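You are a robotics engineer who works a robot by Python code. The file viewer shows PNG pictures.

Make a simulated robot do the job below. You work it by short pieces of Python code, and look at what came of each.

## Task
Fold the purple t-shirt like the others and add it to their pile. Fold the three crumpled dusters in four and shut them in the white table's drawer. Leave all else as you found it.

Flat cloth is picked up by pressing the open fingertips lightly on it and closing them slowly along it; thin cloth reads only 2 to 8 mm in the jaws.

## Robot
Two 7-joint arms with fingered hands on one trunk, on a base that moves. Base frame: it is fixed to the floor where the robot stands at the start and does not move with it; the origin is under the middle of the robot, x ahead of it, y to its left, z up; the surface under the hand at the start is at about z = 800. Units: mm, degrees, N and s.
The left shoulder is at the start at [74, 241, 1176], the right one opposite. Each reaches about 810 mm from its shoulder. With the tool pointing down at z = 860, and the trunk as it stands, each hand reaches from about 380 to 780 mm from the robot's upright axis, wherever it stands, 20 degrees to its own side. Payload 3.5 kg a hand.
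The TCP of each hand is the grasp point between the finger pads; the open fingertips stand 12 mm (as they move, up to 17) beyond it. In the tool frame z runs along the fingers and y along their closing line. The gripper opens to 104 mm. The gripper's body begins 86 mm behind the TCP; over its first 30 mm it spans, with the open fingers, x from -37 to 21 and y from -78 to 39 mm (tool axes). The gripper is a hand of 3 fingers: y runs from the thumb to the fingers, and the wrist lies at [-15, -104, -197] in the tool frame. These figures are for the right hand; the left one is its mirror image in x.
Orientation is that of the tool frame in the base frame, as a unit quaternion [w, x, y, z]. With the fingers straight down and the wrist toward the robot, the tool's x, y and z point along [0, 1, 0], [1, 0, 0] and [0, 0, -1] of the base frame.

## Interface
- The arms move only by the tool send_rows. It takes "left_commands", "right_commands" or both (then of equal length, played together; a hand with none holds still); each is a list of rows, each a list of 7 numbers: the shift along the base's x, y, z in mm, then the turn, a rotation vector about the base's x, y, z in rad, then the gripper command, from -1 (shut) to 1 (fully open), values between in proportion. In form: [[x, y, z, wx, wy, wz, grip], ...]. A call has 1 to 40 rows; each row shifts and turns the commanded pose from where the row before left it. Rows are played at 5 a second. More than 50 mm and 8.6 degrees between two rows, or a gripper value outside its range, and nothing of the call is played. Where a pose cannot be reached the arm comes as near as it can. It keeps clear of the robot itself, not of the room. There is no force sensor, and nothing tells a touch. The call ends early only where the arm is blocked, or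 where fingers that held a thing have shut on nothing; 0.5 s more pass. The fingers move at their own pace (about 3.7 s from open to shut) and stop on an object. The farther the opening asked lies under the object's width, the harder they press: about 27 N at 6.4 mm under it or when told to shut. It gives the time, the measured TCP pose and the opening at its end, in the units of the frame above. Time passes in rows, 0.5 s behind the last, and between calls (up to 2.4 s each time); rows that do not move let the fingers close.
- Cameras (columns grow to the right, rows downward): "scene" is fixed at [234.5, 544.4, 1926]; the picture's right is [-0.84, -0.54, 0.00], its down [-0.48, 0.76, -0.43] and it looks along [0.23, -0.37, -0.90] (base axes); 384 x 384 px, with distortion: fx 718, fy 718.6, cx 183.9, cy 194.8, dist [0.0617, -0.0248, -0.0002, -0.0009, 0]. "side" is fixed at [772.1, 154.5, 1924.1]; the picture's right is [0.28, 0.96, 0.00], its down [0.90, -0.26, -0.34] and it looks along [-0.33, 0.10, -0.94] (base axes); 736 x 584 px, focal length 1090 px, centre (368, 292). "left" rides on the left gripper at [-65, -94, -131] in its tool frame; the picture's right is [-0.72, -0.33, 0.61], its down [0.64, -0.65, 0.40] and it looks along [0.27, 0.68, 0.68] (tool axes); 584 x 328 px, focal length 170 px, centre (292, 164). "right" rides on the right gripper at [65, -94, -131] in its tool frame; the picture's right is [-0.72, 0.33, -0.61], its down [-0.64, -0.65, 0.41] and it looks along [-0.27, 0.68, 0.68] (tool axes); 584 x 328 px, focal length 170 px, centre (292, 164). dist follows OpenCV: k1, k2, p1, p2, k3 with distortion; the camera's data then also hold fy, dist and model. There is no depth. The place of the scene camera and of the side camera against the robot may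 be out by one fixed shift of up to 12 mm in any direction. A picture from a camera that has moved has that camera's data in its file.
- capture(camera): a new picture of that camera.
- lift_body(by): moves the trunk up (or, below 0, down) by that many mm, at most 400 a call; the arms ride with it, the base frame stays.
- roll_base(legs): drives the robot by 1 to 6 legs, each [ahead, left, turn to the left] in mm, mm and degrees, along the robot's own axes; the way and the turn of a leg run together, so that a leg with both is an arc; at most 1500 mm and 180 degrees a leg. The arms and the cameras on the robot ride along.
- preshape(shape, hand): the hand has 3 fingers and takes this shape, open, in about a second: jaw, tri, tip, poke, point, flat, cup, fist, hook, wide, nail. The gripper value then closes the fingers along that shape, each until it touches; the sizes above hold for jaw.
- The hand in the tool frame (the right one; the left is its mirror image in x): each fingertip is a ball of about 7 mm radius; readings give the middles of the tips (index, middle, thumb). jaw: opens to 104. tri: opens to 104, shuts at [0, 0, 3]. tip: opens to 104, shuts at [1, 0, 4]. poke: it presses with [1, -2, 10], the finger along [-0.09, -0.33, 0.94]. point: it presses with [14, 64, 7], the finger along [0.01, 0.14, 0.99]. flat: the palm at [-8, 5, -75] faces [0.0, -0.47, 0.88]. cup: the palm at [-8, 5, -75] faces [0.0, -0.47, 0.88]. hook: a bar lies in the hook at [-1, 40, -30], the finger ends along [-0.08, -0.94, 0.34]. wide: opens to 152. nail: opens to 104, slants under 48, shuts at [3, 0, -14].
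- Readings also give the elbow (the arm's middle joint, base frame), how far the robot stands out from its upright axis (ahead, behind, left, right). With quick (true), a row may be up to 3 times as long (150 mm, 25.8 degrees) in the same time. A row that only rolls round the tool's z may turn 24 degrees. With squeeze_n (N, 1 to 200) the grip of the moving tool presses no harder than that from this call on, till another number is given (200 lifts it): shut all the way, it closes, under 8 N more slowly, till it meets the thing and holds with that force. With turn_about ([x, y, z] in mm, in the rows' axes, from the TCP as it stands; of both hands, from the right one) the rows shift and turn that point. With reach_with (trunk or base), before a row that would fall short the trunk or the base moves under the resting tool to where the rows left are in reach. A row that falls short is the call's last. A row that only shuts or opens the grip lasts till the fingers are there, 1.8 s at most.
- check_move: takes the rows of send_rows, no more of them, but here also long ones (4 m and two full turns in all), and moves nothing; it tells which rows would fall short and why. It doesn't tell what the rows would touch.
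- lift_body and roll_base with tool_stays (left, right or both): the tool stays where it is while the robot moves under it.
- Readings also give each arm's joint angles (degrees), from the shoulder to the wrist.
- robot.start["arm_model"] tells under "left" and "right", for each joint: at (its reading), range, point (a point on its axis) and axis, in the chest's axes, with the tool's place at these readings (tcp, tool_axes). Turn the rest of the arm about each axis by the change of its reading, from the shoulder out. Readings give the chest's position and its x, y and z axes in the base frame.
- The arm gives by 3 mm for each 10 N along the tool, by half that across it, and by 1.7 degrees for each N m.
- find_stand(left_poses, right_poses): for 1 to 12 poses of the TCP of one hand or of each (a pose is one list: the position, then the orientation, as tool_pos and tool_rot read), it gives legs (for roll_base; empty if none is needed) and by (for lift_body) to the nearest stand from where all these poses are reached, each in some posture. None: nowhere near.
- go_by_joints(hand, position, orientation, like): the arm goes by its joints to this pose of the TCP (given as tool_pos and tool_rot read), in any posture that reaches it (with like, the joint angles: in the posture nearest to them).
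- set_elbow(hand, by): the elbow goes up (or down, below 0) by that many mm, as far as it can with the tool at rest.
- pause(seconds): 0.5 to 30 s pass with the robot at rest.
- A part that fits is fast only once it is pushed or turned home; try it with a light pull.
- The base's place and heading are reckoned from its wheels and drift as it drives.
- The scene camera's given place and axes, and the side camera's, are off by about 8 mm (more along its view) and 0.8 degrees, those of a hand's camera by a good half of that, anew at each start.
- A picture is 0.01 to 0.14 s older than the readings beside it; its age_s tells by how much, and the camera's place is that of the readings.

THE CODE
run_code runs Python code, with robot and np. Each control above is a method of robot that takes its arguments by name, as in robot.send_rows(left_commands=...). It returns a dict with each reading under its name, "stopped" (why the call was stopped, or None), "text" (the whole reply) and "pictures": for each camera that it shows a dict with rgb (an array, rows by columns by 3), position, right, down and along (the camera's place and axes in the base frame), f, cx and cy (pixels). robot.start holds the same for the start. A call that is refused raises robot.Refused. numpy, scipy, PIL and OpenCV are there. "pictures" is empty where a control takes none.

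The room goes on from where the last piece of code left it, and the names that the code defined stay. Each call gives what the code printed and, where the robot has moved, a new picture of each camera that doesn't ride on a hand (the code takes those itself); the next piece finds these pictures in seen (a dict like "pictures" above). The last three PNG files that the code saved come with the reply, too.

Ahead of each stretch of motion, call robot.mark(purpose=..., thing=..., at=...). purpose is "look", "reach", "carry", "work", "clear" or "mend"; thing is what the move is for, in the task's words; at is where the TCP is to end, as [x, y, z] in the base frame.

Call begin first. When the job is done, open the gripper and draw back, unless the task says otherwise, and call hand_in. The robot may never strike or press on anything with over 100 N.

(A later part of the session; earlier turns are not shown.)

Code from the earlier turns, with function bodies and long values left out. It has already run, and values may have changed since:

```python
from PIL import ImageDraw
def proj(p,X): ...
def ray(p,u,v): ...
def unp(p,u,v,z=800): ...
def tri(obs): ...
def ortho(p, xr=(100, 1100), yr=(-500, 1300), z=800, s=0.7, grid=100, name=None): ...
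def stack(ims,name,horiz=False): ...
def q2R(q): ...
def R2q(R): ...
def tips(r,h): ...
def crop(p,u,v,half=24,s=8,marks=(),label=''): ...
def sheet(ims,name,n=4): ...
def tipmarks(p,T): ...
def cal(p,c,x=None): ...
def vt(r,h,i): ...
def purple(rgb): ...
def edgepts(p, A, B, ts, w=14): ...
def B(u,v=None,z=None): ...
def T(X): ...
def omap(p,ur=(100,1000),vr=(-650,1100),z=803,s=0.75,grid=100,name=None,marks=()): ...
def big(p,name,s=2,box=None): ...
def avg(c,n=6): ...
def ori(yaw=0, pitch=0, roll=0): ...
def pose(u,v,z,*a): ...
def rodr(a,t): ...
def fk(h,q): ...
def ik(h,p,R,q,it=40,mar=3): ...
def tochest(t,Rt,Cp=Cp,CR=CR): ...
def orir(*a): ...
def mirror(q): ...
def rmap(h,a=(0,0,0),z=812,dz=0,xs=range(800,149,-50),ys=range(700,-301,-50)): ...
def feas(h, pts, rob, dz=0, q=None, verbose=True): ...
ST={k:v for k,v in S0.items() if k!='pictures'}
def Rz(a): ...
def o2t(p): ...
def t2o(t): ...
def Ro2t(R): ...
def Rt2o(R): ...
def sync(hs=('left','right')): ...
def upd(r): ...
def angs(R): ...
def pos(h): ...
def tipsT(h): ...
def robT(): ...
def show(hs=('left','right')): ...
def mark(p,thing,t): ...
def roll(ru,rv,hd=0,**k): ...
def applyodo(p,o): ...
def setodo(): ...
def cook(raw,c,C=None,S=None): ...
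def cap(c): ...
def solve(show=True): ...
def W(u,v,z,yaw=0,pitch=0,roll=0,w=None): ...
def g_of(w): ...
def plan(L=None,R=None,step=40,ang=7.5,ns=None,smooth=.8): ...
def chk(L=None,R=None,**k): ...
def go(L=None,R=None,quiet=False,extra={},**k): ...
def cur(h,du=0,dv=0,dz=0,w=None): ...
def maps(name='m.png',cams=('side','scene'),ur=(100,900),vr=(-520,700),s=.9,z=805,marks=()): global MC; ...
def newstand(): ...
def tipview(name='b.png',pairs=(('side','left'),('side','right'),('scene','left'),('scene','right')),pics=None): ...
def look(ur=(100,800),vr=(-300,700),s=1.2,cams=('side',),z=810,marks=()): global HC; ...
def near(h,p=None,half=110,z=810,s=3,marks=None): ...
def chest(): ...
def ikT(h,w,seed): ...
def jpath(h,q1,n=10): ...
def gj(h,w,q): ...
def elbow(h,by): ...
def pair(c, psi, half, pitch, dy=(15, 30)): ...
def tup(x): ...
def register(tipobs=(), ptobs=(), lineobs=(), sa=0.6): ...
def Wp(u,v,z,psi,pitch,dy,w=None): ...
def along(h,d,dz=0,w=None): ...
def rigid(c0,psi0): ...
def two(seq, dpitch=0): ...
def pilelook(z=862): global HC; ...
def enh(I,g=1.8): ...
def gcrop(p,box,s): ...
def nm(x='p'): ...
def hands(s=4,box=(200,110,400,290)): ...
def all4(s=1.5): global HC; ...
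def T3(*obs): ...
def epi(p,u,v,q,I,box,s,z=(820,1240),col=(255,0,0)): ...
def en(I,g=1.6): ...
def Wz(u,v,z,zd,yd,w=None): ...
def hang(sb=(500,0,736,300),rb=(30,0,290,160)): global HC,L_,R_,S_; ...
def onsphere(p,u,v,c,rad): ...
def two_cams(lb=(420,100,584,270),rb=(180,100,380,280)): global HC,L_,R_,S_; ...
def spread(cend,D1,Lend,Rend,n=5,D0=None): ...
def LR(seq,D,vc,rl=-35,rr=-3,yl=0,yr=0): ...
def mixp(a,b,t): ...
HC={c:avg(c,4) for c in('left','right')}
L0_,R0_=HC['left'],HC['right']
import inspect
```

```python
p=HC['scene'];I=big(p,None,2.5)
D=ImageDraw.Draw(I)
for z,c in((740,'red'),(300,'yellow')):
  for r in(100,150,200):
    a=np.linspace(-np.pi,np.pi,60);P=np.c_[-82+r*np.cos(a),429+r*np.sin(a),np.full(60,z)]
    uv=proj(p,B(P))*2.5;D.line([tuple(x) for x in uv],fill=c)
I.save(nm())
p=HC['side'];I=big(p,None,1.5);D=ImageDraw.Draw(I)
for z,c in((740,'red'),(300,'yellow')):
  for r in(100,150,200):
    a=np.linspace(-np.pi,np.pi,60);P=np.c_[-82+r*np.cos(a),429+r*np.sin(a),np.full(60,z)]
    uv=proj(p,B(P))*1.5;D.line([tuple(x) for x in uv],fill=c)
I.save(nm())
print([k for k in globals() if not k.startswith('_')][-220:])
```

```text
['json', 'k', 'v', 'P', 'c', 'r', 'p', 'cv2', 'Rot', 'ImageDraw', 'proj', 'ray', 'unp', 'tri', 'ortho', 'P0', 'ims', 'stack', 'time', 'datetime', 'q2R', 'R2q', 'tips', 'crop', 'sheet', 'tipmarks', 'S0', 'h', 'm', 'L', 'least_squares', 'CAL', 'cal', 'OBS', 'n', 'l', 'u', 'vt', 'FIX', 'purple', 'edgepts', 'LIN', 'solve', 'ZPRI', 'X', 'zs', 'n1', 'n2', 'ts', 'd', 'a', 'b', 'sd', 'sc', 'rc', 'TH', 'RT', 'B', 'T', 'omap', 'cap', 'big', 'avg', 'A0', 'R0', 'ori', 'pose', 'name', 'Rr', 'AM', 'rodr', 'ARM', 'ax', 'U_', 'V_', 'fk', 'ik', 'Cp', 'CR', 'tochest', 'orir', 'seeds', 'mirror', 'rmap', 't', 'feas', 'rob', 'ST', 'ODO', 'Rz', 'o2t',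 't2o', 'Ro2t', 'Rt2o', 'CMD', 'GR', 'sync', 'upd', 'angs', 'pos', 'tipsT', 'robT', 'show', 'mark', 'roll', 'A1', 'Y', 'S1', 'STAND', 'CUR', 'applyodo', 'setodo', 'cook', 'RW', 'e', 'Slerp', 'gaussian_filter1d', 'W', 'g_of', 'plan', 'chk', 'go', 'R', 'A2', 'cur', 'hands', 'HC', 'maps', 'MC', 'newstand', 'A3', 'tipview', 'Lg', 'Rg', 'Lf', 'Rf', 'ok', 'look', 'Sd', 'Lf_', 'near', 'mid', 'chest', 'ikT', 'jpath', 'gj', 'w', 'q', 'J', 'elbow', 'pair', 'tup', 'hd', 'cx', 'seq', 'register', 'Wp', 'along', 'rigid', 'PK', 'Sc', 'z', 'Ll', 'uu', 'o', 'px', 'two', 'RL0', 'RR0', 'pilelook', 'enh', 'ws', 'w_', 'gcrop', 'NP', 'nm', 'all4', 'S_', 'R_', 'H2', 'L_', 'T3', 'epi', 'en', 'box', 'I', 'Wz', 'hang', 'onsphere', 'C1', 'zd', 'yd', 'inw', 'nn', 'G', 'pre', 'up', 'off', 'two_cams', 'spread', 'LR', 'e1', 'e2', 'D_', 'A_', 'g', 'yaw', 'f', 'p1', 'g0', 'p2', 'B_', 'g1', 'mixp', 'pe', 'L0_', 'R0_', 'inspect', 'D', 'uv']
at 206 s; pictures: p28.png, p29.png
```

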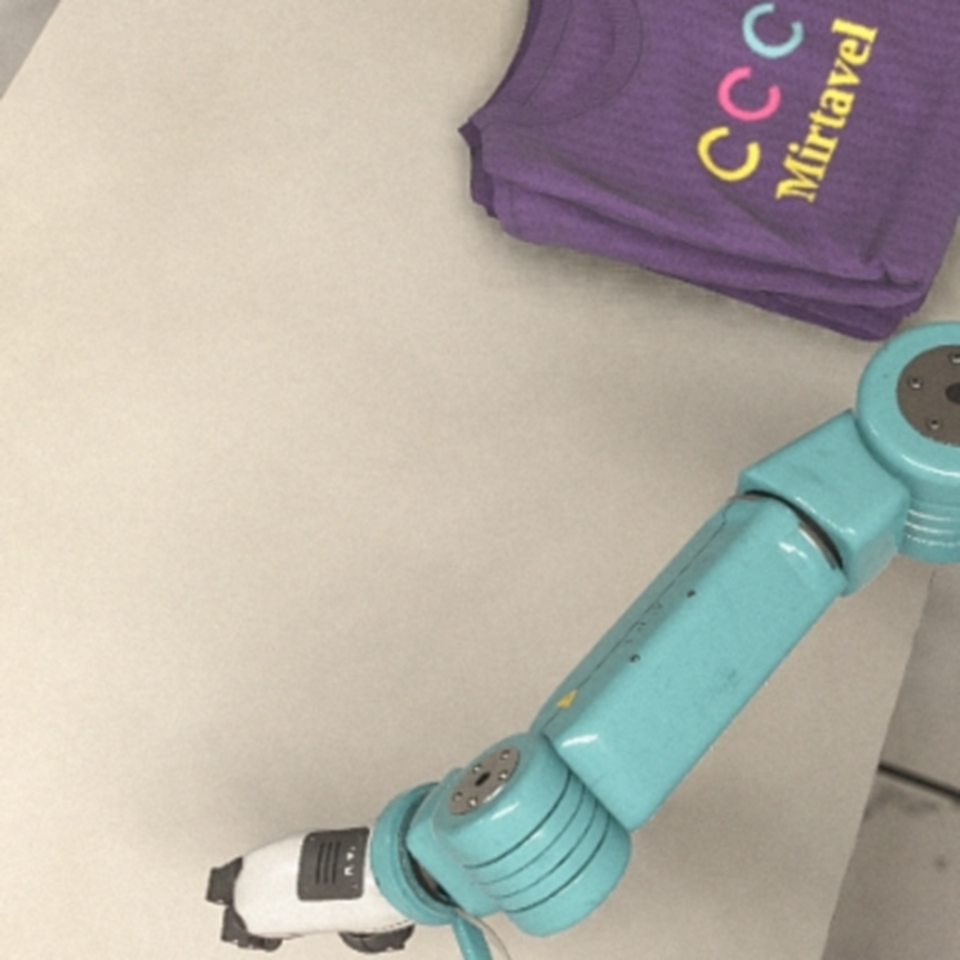

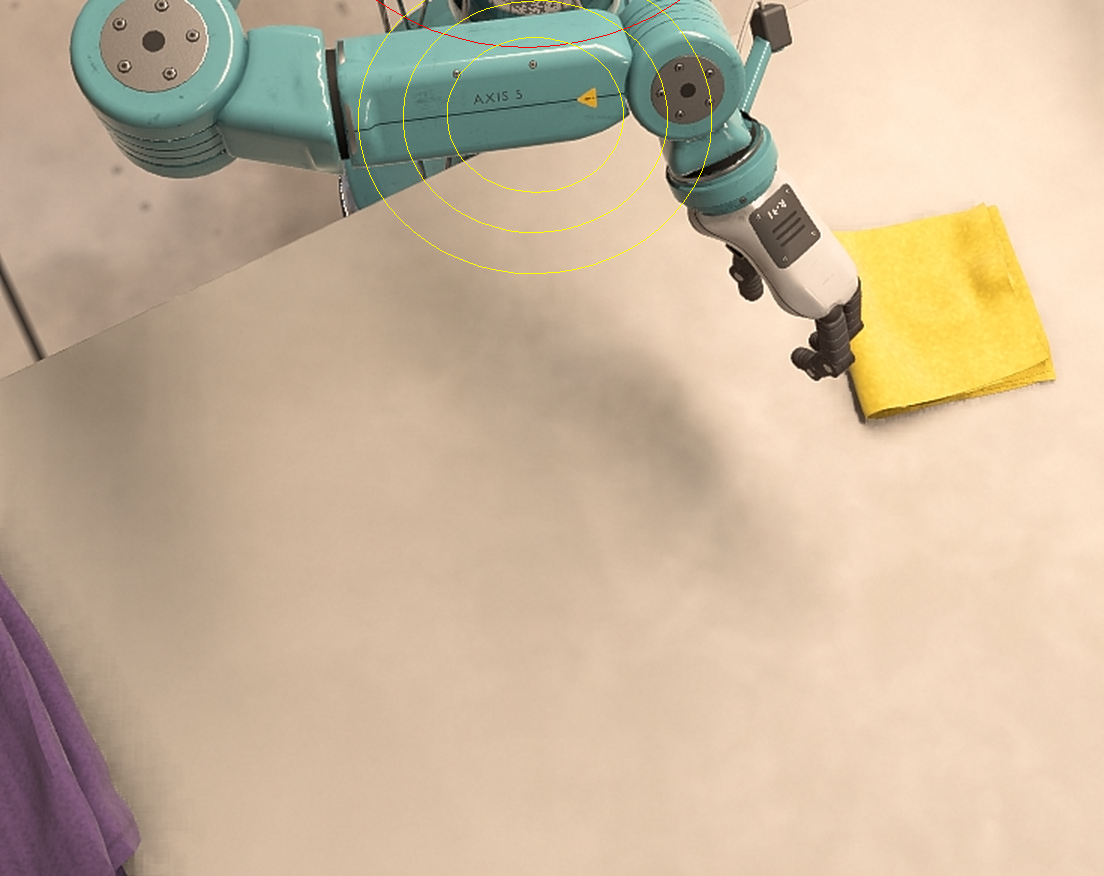

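```python
P=robot.start['pictures']
ims=[]
for c,s in(('side',1.5),('scene',2.2)):
    p=cal(P[c],c) if False else None
    try: p=cook(dict(P[c],stand=0),c)
    except Exception as e: print(e)
    I=big(p,None,s);D=ImageDraw.Draw(I)
    for z,col in((740,'red'),):
        for r in(100,150,200):
            a=np.linspace(-np.pi,np.pi,60);Q=np.c_[r*np.cos(a),r*np.sin(a),np.full(60,z)]
            uv=proj(p,Q)*s;D.line([tuple(x) for x in uv],fill=col)
    I.save(nm())
print(robot.start['text'][:1500])
```

```text
time: 0.0
left_tool_pos: [316.9, 410.9, 922.7]
left_tool_rot: [0.0, 0.708, 0.707, 0.0]
left_grip_width: 103.7
left_shape: jaw
left_fingertips: [[-6.2, 58.6, 3.0], [10.9, 59.2, 4.1], [-0.3, -59.3, 2.3]]
left_joint angles: [-42.1, 49.9, 52.9, 143.2, 59.7, -71.0, 18.8]
left_elbow: [-52.0, 486.0, 1051.0]
right_tool_pos: [493.6, 61.4, 1103.3]
right_tool_rot: [0.001, 0.707, 0.707, -0.001]
right_grip_width: 103.7
right_shape: jaw
right_fingertips: [[5.5, 57.7, 2.9], [-10.7, 58.8, 4.3], [-0.5, -59.2, 3.1]]
right_joint angles: [111.5, 2.9, -80.6, 92.1, 66.0, -98.3, 85.4]
right_elbow: [368.0, -228.0, 1249.0]
trunk travel left (down, up): [-273.0, 481.0]
robot x, y, heading: [-0.1, 0.7, 0.1]
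stands out: [570.0, 240.0, 560.0, 300.0]
chest position: [53.9, 0.0, 1179.5]
chest axes: [[0.9887, 0.0, -0.1496], [0.0, 1.0, 0.0], [0.1496, 0.0, 0.9887]]
at 206 s; pictures: p30.png, p31.png
```

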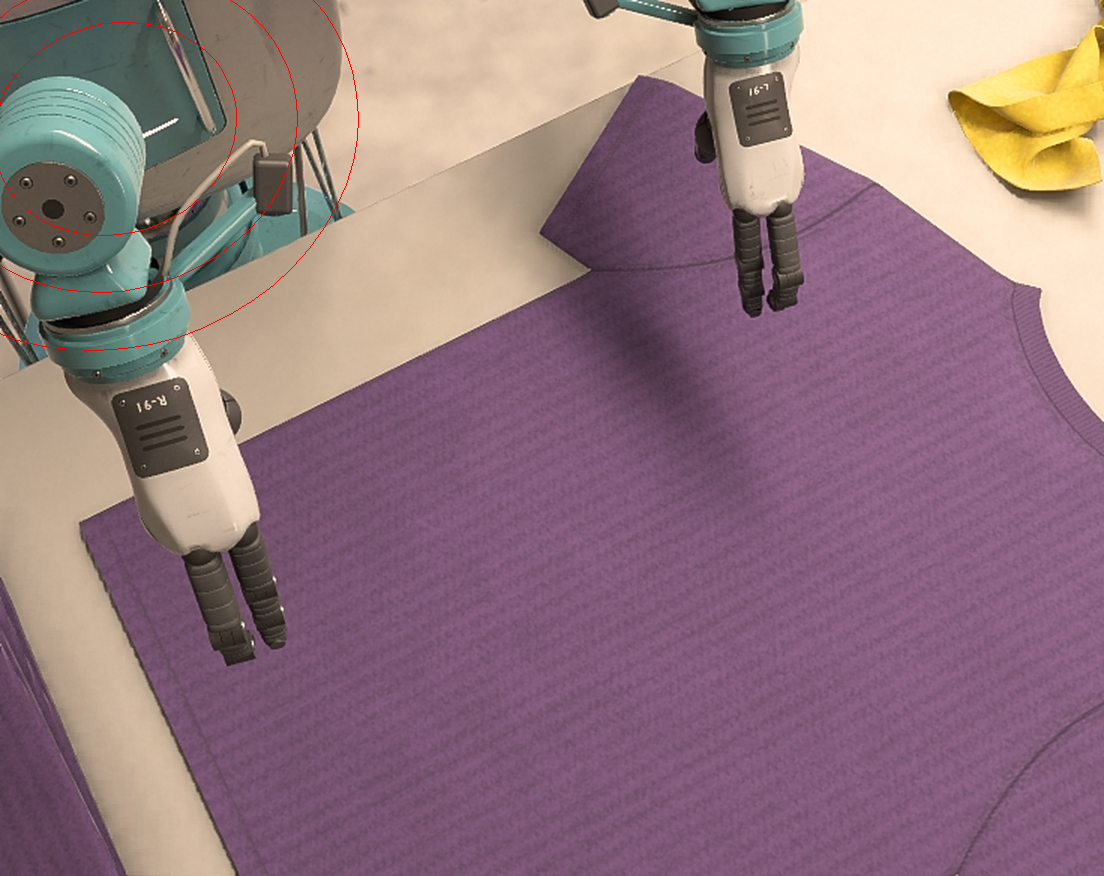

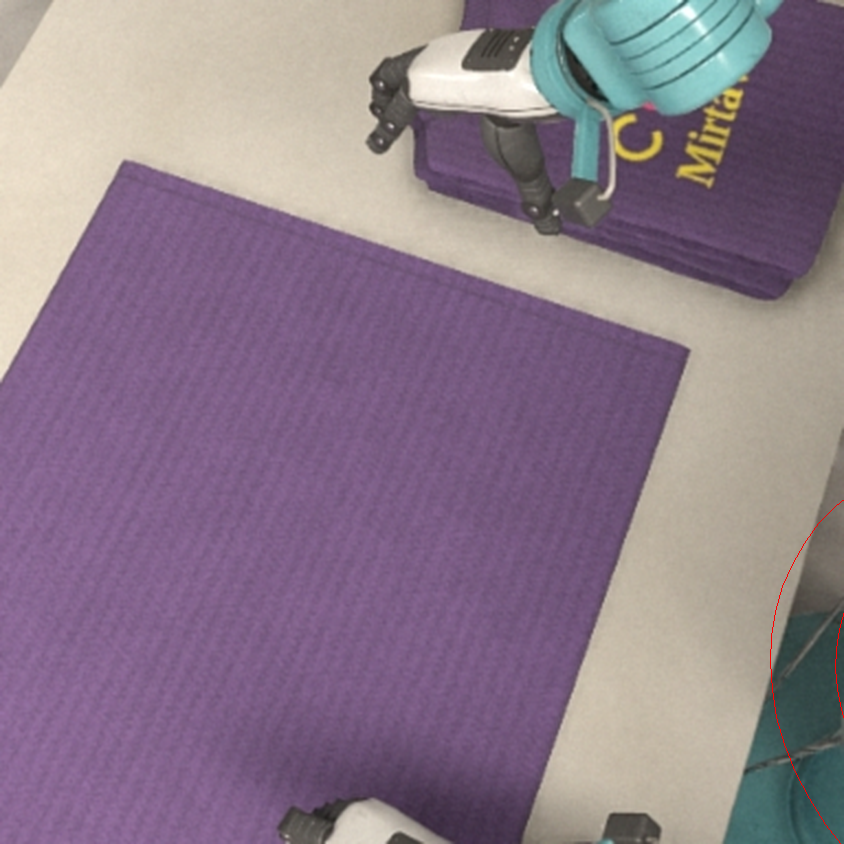

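```python
mark('reach','orange duster',(655,683,812))
roll(-20,478,0);newstand()
Lw=[W(652,688,868,-52,1.3,0,w=30)]
if chk(L=Lw): go(L=Lw,step=35)
all4();tipview(nm(),pics=HC)
near('left',HC['left'],z=805,half=90,s=4).save(nm())
```

```text
t 207.4 stopped None rob [-1.710e+01  4.775e+02  2.000e-01] chest z 1178.9
  left [634.6 783.8 949.3] [-0.2 -0.   0. ] w 45.4 err [0. 0. 0.] tipz [945.6 944.9 947.4] q [ 94  48 -89  80  65 -57  39]
  right [533.7 373.9 930.4] [14.5 -0.1  0.1] w 40.6 err [0. 0. 0.] tipz [926.1 926.  927.5] q [ 89  36 -86 106  50 -70  61]
7 rows: every row is in reach
t 209.5 stopped None rob [-1.690e+01  4.778e+02  2.000e-01] chest z 1179.0
  left [651.9 688.  868.9] [-52.    1.3  -0.1] w 30.4 err [-0.1 -0.   0.9] tipz [865.3 865.7 864.7] q [ 82  28 -76  46 101 -54 -45]
at 209 s; pictures: scene, side, a32.png, p33.png, p34.png
```

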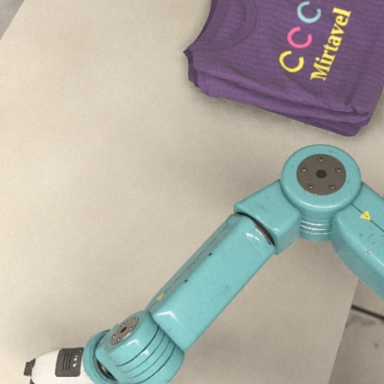

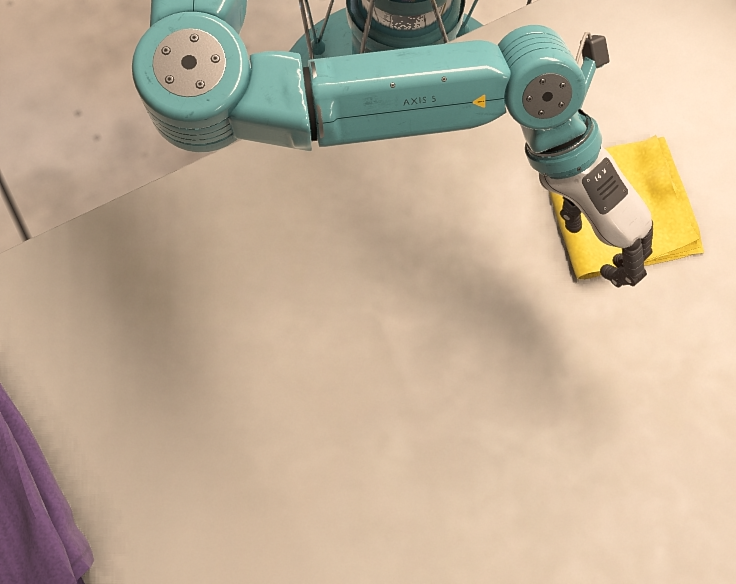

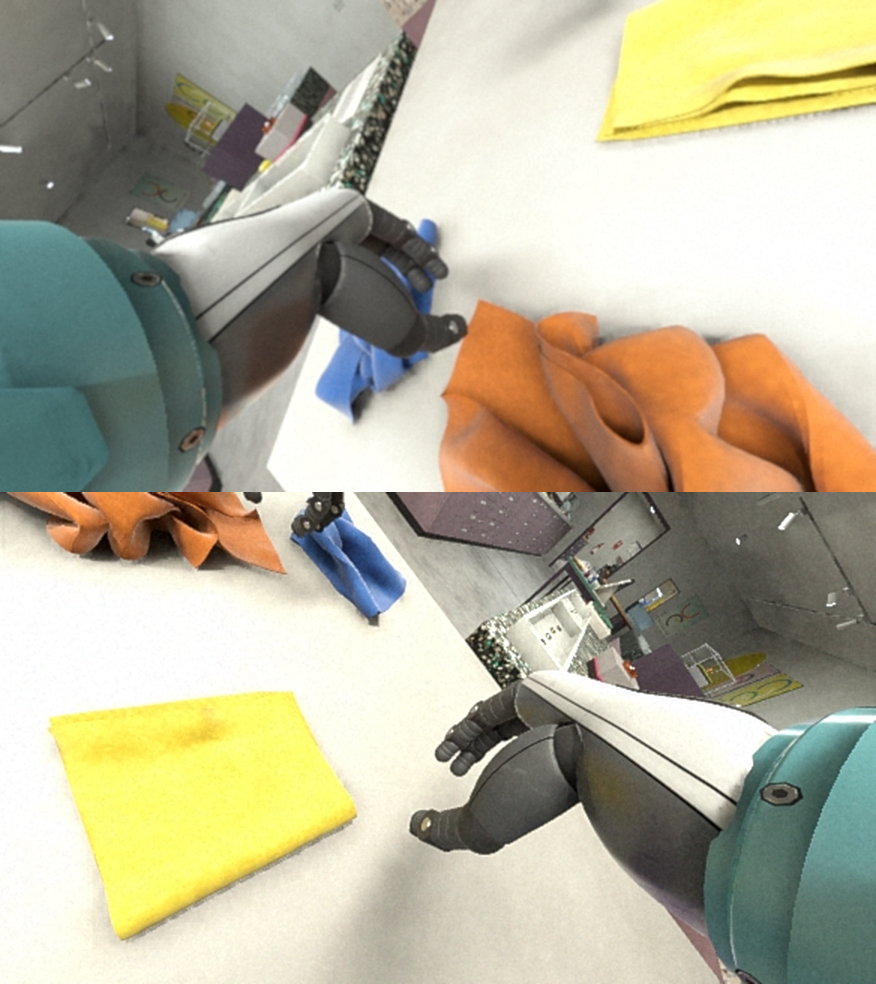

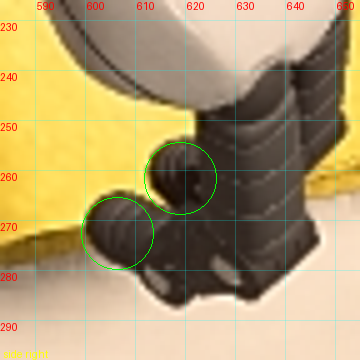

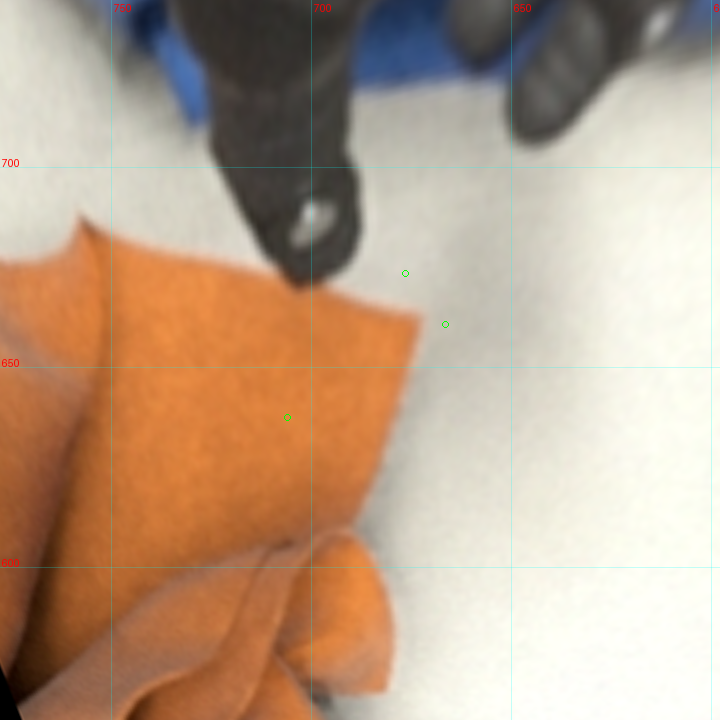

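```python
L1_,R1_=HC['left'],HC['right']
T3((L1_,320,200),(R1_,191.5,54.5));T3((L1_,320,200),(L0_,351,158.5))
go(L=[W(659,678,835,-55,1.3,0),W(659,678,812,-55,1.3,0)],step=[20,8],smooth=.3)
hands()
stack([near('left',z=805,half=70,s=4),en(gcrop(cap('right'),(130,0,250,80),6),1.1)],nm(),True)
```

```text
[(320, 200), (191.5, 54.5)] [664. 672. 803.] [1.4 1.4] dist to left TCP 69.0
[(320, 200), (351, 158.5)] [668. 670. 795.] [0.6 0.6] dist to left TCP 77.0
t 210.9 stopped None rob [-1.690e+01  4.778e+02  2.000e-01] chest z 1179.0
  left [659.1 678.  812.9] [-55.    1.4  -0.3] w 30.7 err [ 0.1 -0.   0.9] tipz [809.4 809.7 808.7] q [ 78  14 -70  19 106 -56 -67]
at 211 s; pictures: scene, side, h35.png, p36.png
```

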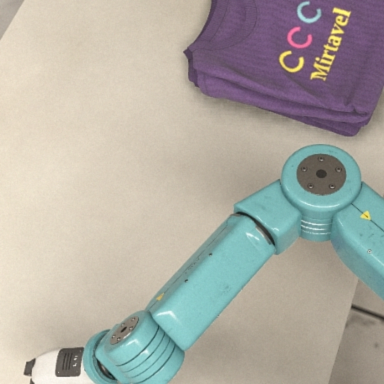

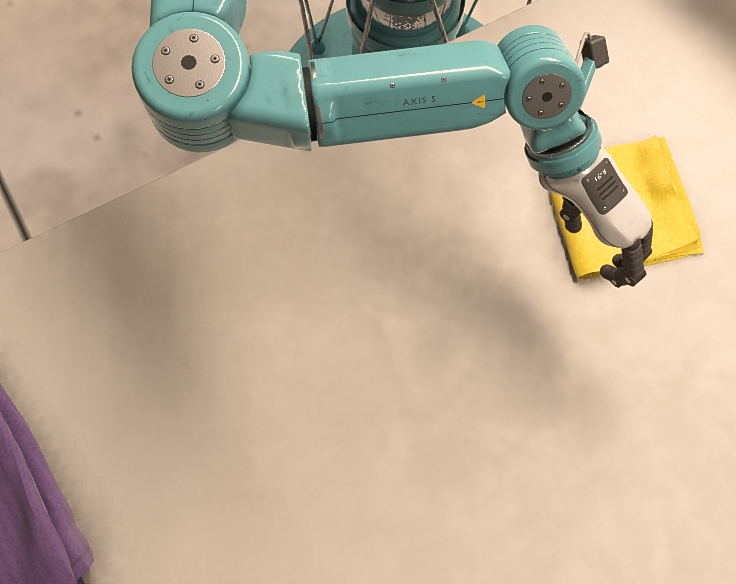

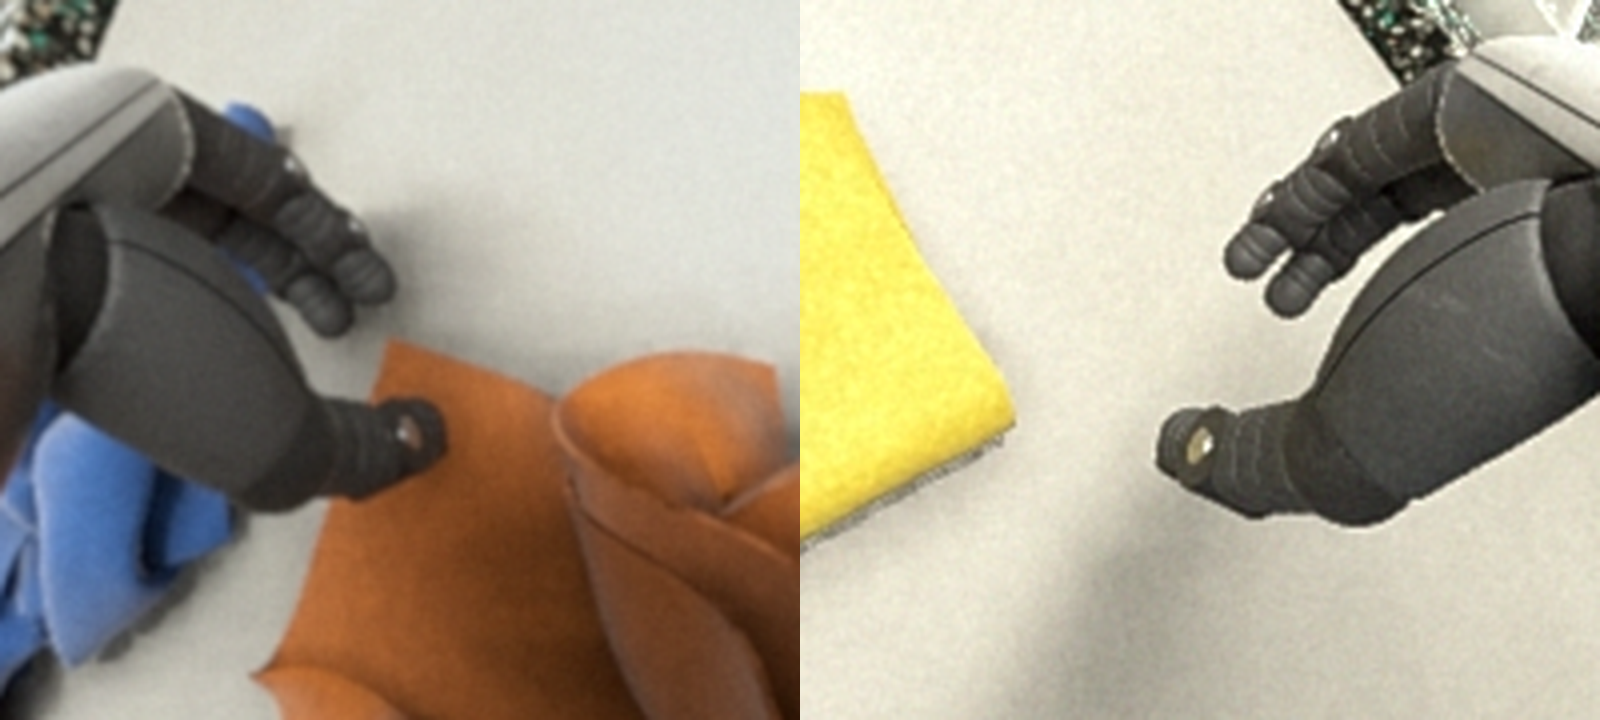

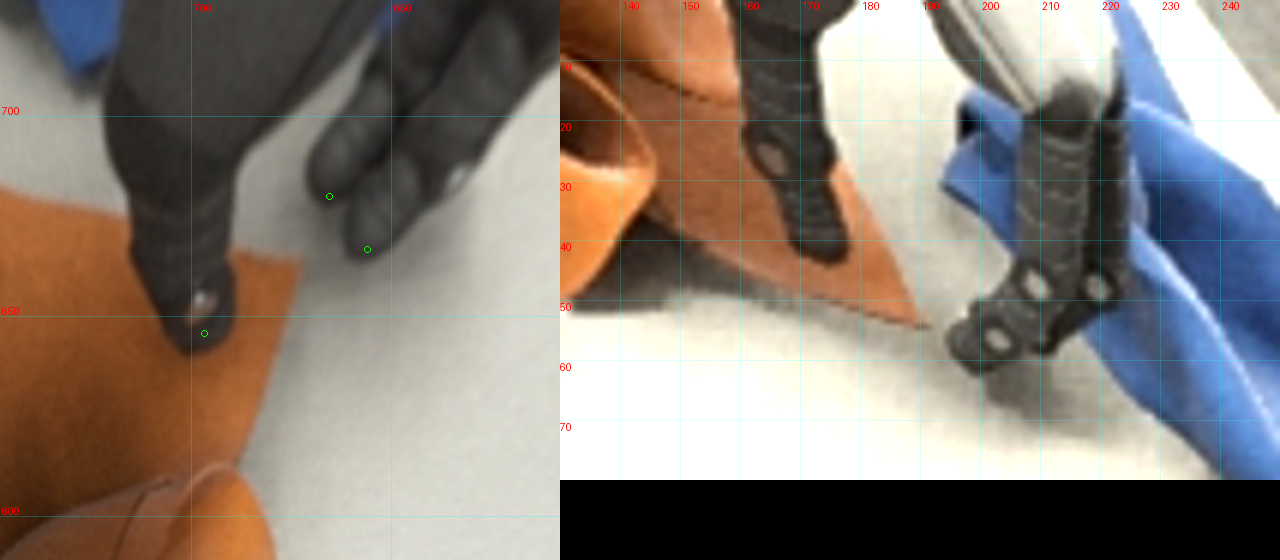

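```python
go(L=[cur('left',0,0,-4)],ns=[2],smooth=0)
stack([en(gcrop(cap('left'),(250,150,350,240),6),1.2),en(gcrop(cap('right'),(130,0,250,80),6),1.1)],nm(),True)
```

```text
t 211.5 stopped None rob [-1.690e+01  4.778e+02  2.000e-01] chest z 1179.2
  left [659.7 677.8 812.5] [-55.    1.3  -0.1] w 31.0 err [ 0.7 -0.1  4.5] tipz [808.9 809.3 808.3] q [ 79  13 -69  15 106 -57 -69]
at 211 s; pictures: scene, side, p37.png
```

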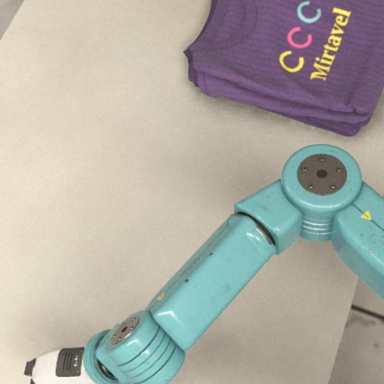

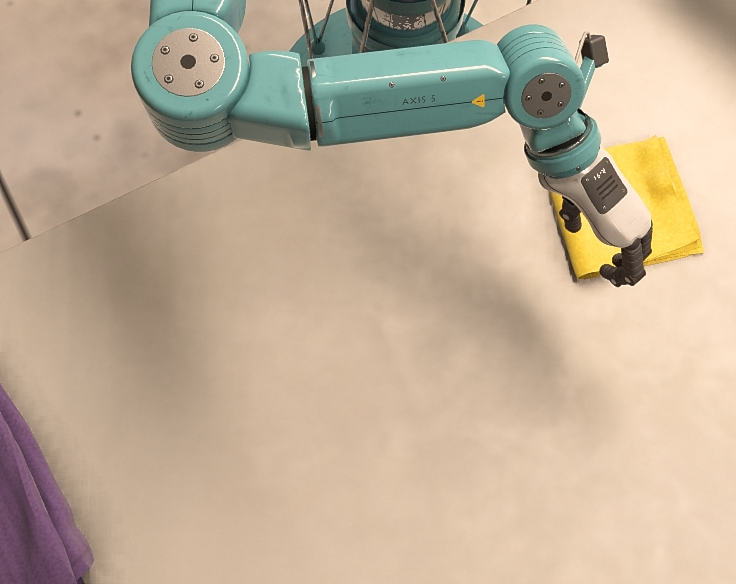

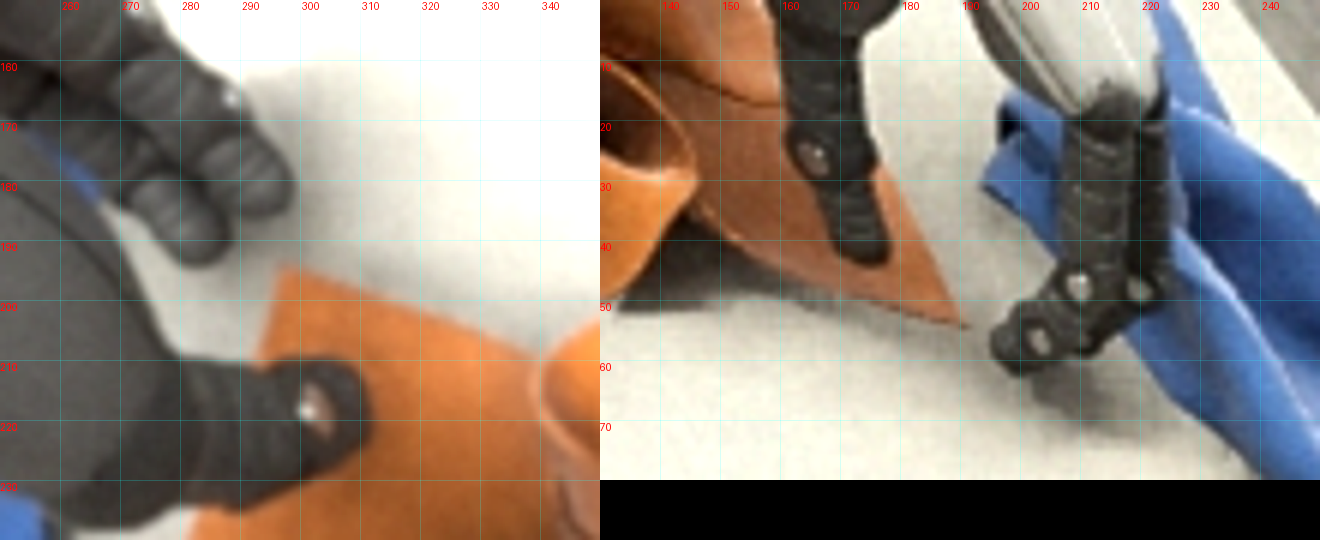

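```python
a=along('left',-15,2,w=0);b=dict(a)
go(L=[a,b],ns=[9,3],smooth=0)
I1=en(gcrop(cap('left'),(250,150,350,240),5),1.2);I2=en(gcrop(cap('right'),(130,0,250,80),5),1.1)
stack([I1,I2],nm(),True)
```

```text
t 214.2 stopped None rob [-1.690e+01  4.778e+02  2.000e-01] chest z 1179.0
  left [651.3 690.3 811.8] [-55.    1.4   0. ] w 0.0 err [0.9 0.1 1.8] tipz [808.4 808.5 810.6] q [ 77  21 -71  30 104 -55 -62]
at 214 s; pictures: scene, side, p38.png
```

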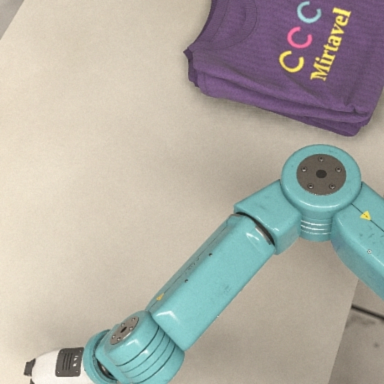

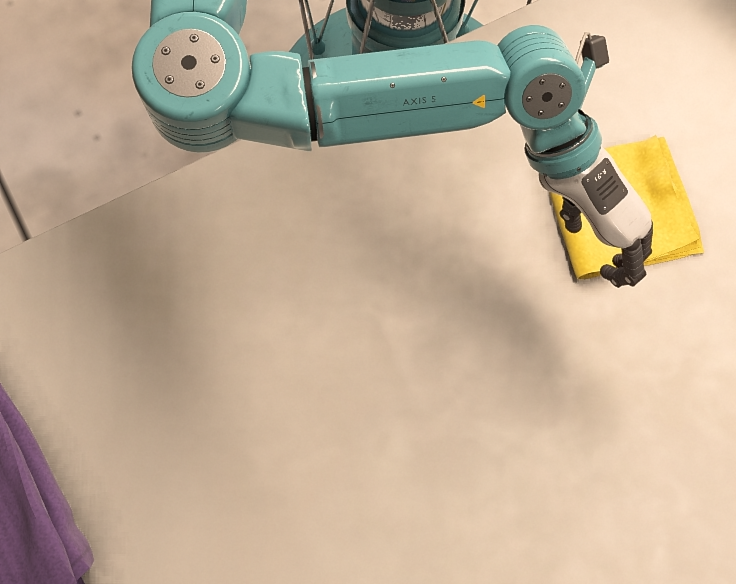

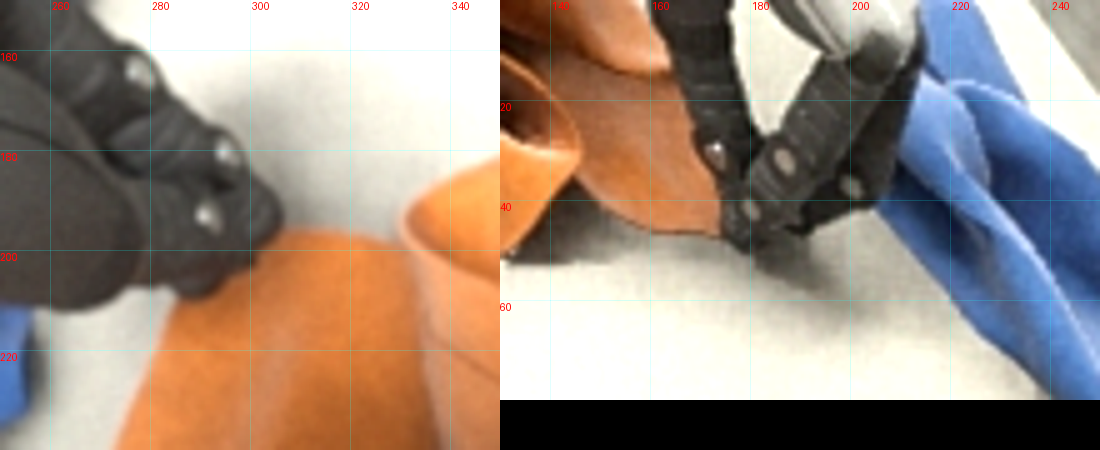

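```python
mark('carry','orange duster',(640,700,860))
go(L=[cur('left',-4,5,35)],step=12)
I1=en(gcrop(cap('left'),(240,140,380,260),5),1.2);I2=en(gcrop(cap('right'),(110,0,250,80),5),1.1)
stack([I1,I2],nm(),True)
```

```text
t 215.2 stopped None rob [-1.690e+01  4.778e+02  2.000e-01] chest z 1178.7
  left [646.6 695.  845.5] [-55.    1.3   0.1] w 0.0 err [ 0.2 -0.3  0.5] tipz [841.2 841.9 842.7] q [ 80  27 -76  42 105 -54 -53]
at 215 s; pictures: scene, side, p39.png
```

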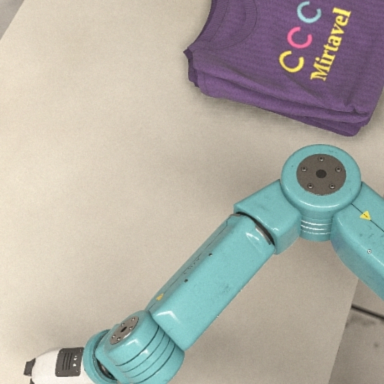

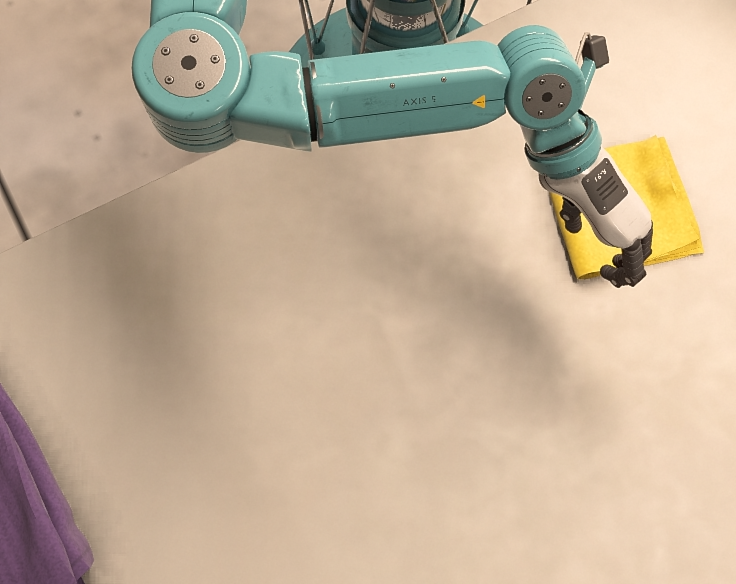

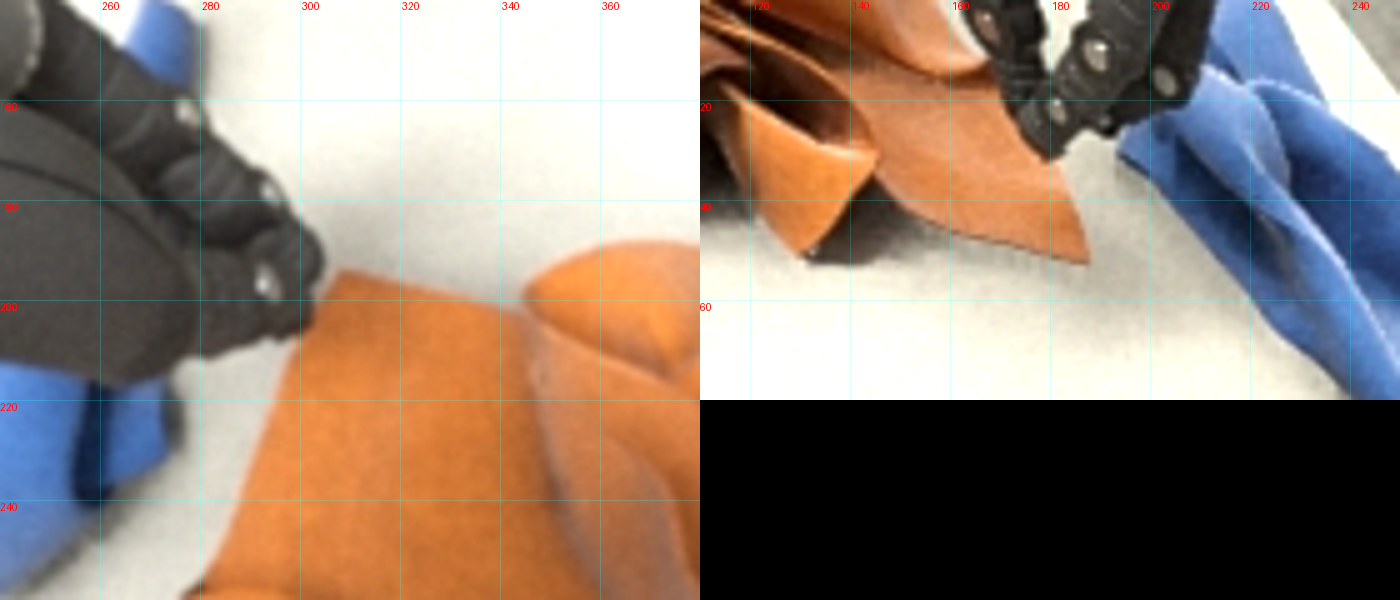

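```python
La,Ra=avg('left',4),avg('right',4)
stack([en(gcrop(La,(270,160,400,280),8),1.2)],nm());stack([en(gcrop(Ra,(100,0,220,70),10),1.1)],nm())
```

```text
at 216 s; pictures: p40.png, p41.png
```

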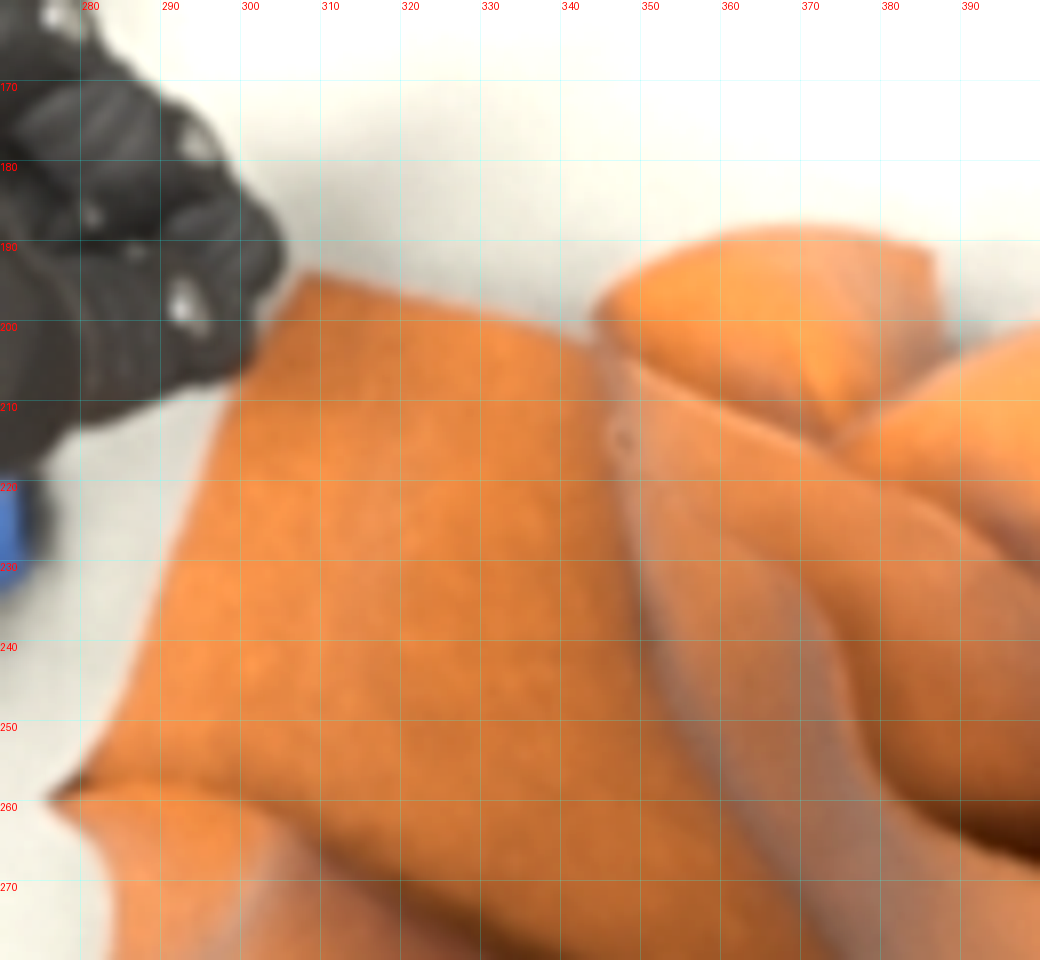

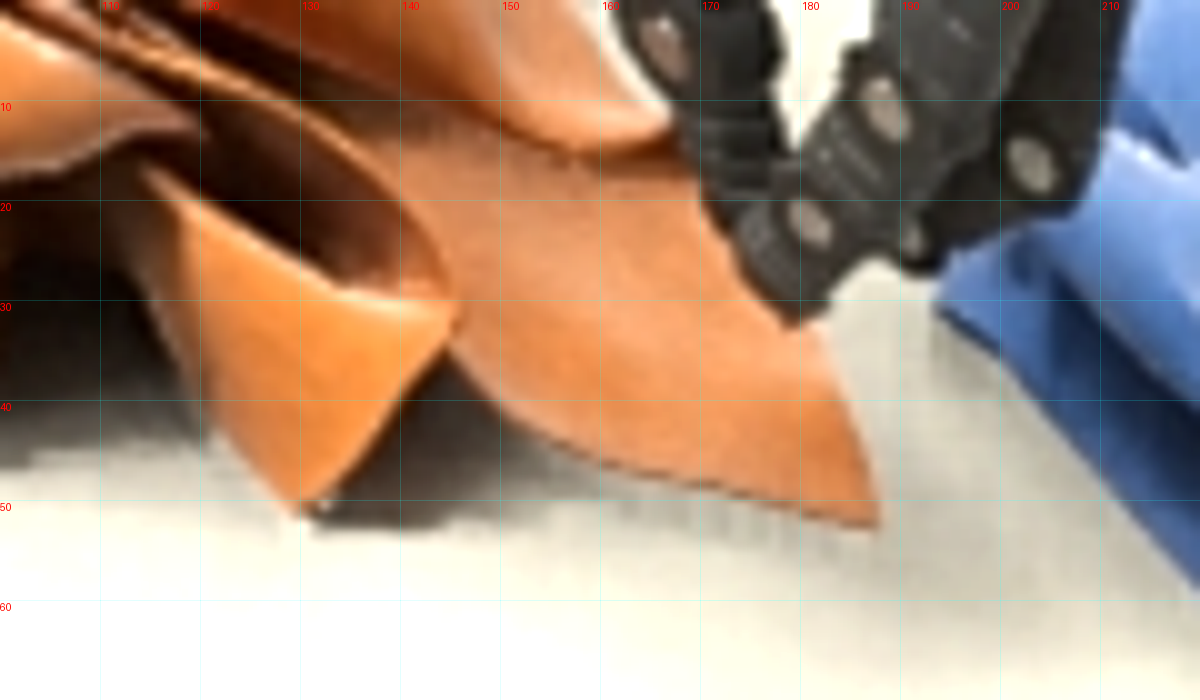

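```python
def curve(p,pts,q,poly):
    poly=np.array(poly,float);dense=np.concatenate([np.linspace(poly[i],poly[i+1],30) for i in range(len(poly)-1)])
    for u,v in pts:
        best=min(((tri([(p,u,v),(q,a,b)]),a,b) for a,b in dense),key=lambda t:t[0][1][0])
        print((u,v),T(best[0][0]).round(1),np.round(best[0][1][0],1),round(best[1],1),round(best[2],1))
T3((La,307.8,193.7),(Ra,188,52.7))
T3((La,386.7,191.5),(Ra,129.5,52))
T3((La,343.5,199),(Ra,145.8,31))
curve(La,[(315,195.3),(322,197.3),(330,199),(336,200.7),(343,203)],Ra,[(188,52.7),(180,51.2),(170,48.5),(160,46.2),(153,43),(149,40),(145,35)])
curve(La,[(350,193.3),(360,189.3),(370,188.3),(380,189.7)],Ra,[(145.8,31),(144,36),(140,40),(136,46),(132,50.5),(129.5,52)])
print(T(unp(La,307.8,193.7,802)),T(unp(Ra,188,52.7,802)))
```

```text
[(307.8, 193.7), (188, 52.7)] [662. 677. 802.] [0.2 0.2] dist to left TCP 49.0
[(386.7, 191.5), (129.5, 52)] [568. 679. 802.] [0.6 0.6] dist to left TCP 91.0
[(343.5, 199), (145.8, 31)] [600. 693. 826.] [0.8 0.8] dist to left TCP 50.0
(315, 195.3) [650.3 679.7 802.6] 0.1 180.8 51.4
(322, 197.3) [639.6 682.8 803.1] 0.1 174.1 49.6
(330, 199) [627.9 685.6 804.2] 0.1 166.6 47.7
(336, 200.7) [620.1 687.8 804.4] 0.1 161.0 46.4
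(343, 203) [610.3 691.4 806.9] 0.0 153.5 43.2
(350, 193.3) [594.7 687.4 826.6] 0.0 144.9 33.6
(360, 189.3) [586.7 682.3 822.1] 0.0 141.2 38.8
(370, 188.3) [579.4 679.3 815. ] 0.0 137.1 44.3
(380, 189.7) [572.6 678.3 806.1] 0.0 132.6 49.9
[662.36483707 676.7695748  802.        ] [662.8793209  677.29258897 802.        ]
at 216 s; pictures: none, as the robot has not moved
```

```python
stack([en(gcrop(L1_,(330,190,440,270),7),1.2),en(gcrop(La,(330,170,440,250),7),1.2)],nm(),True)
stack([en(gcrop(L0_,(330,170,410,240),9),1.2),en(gcrop(R0_,(130,0,200,50),10),1.2)],nm(),True)
omap(La,ur=(520,700),vr=(640,800),z=812,s=5,grid=20,name=nm())
```

```text
at 216 s; pictures: p42.png, p43.png, p44.png
```

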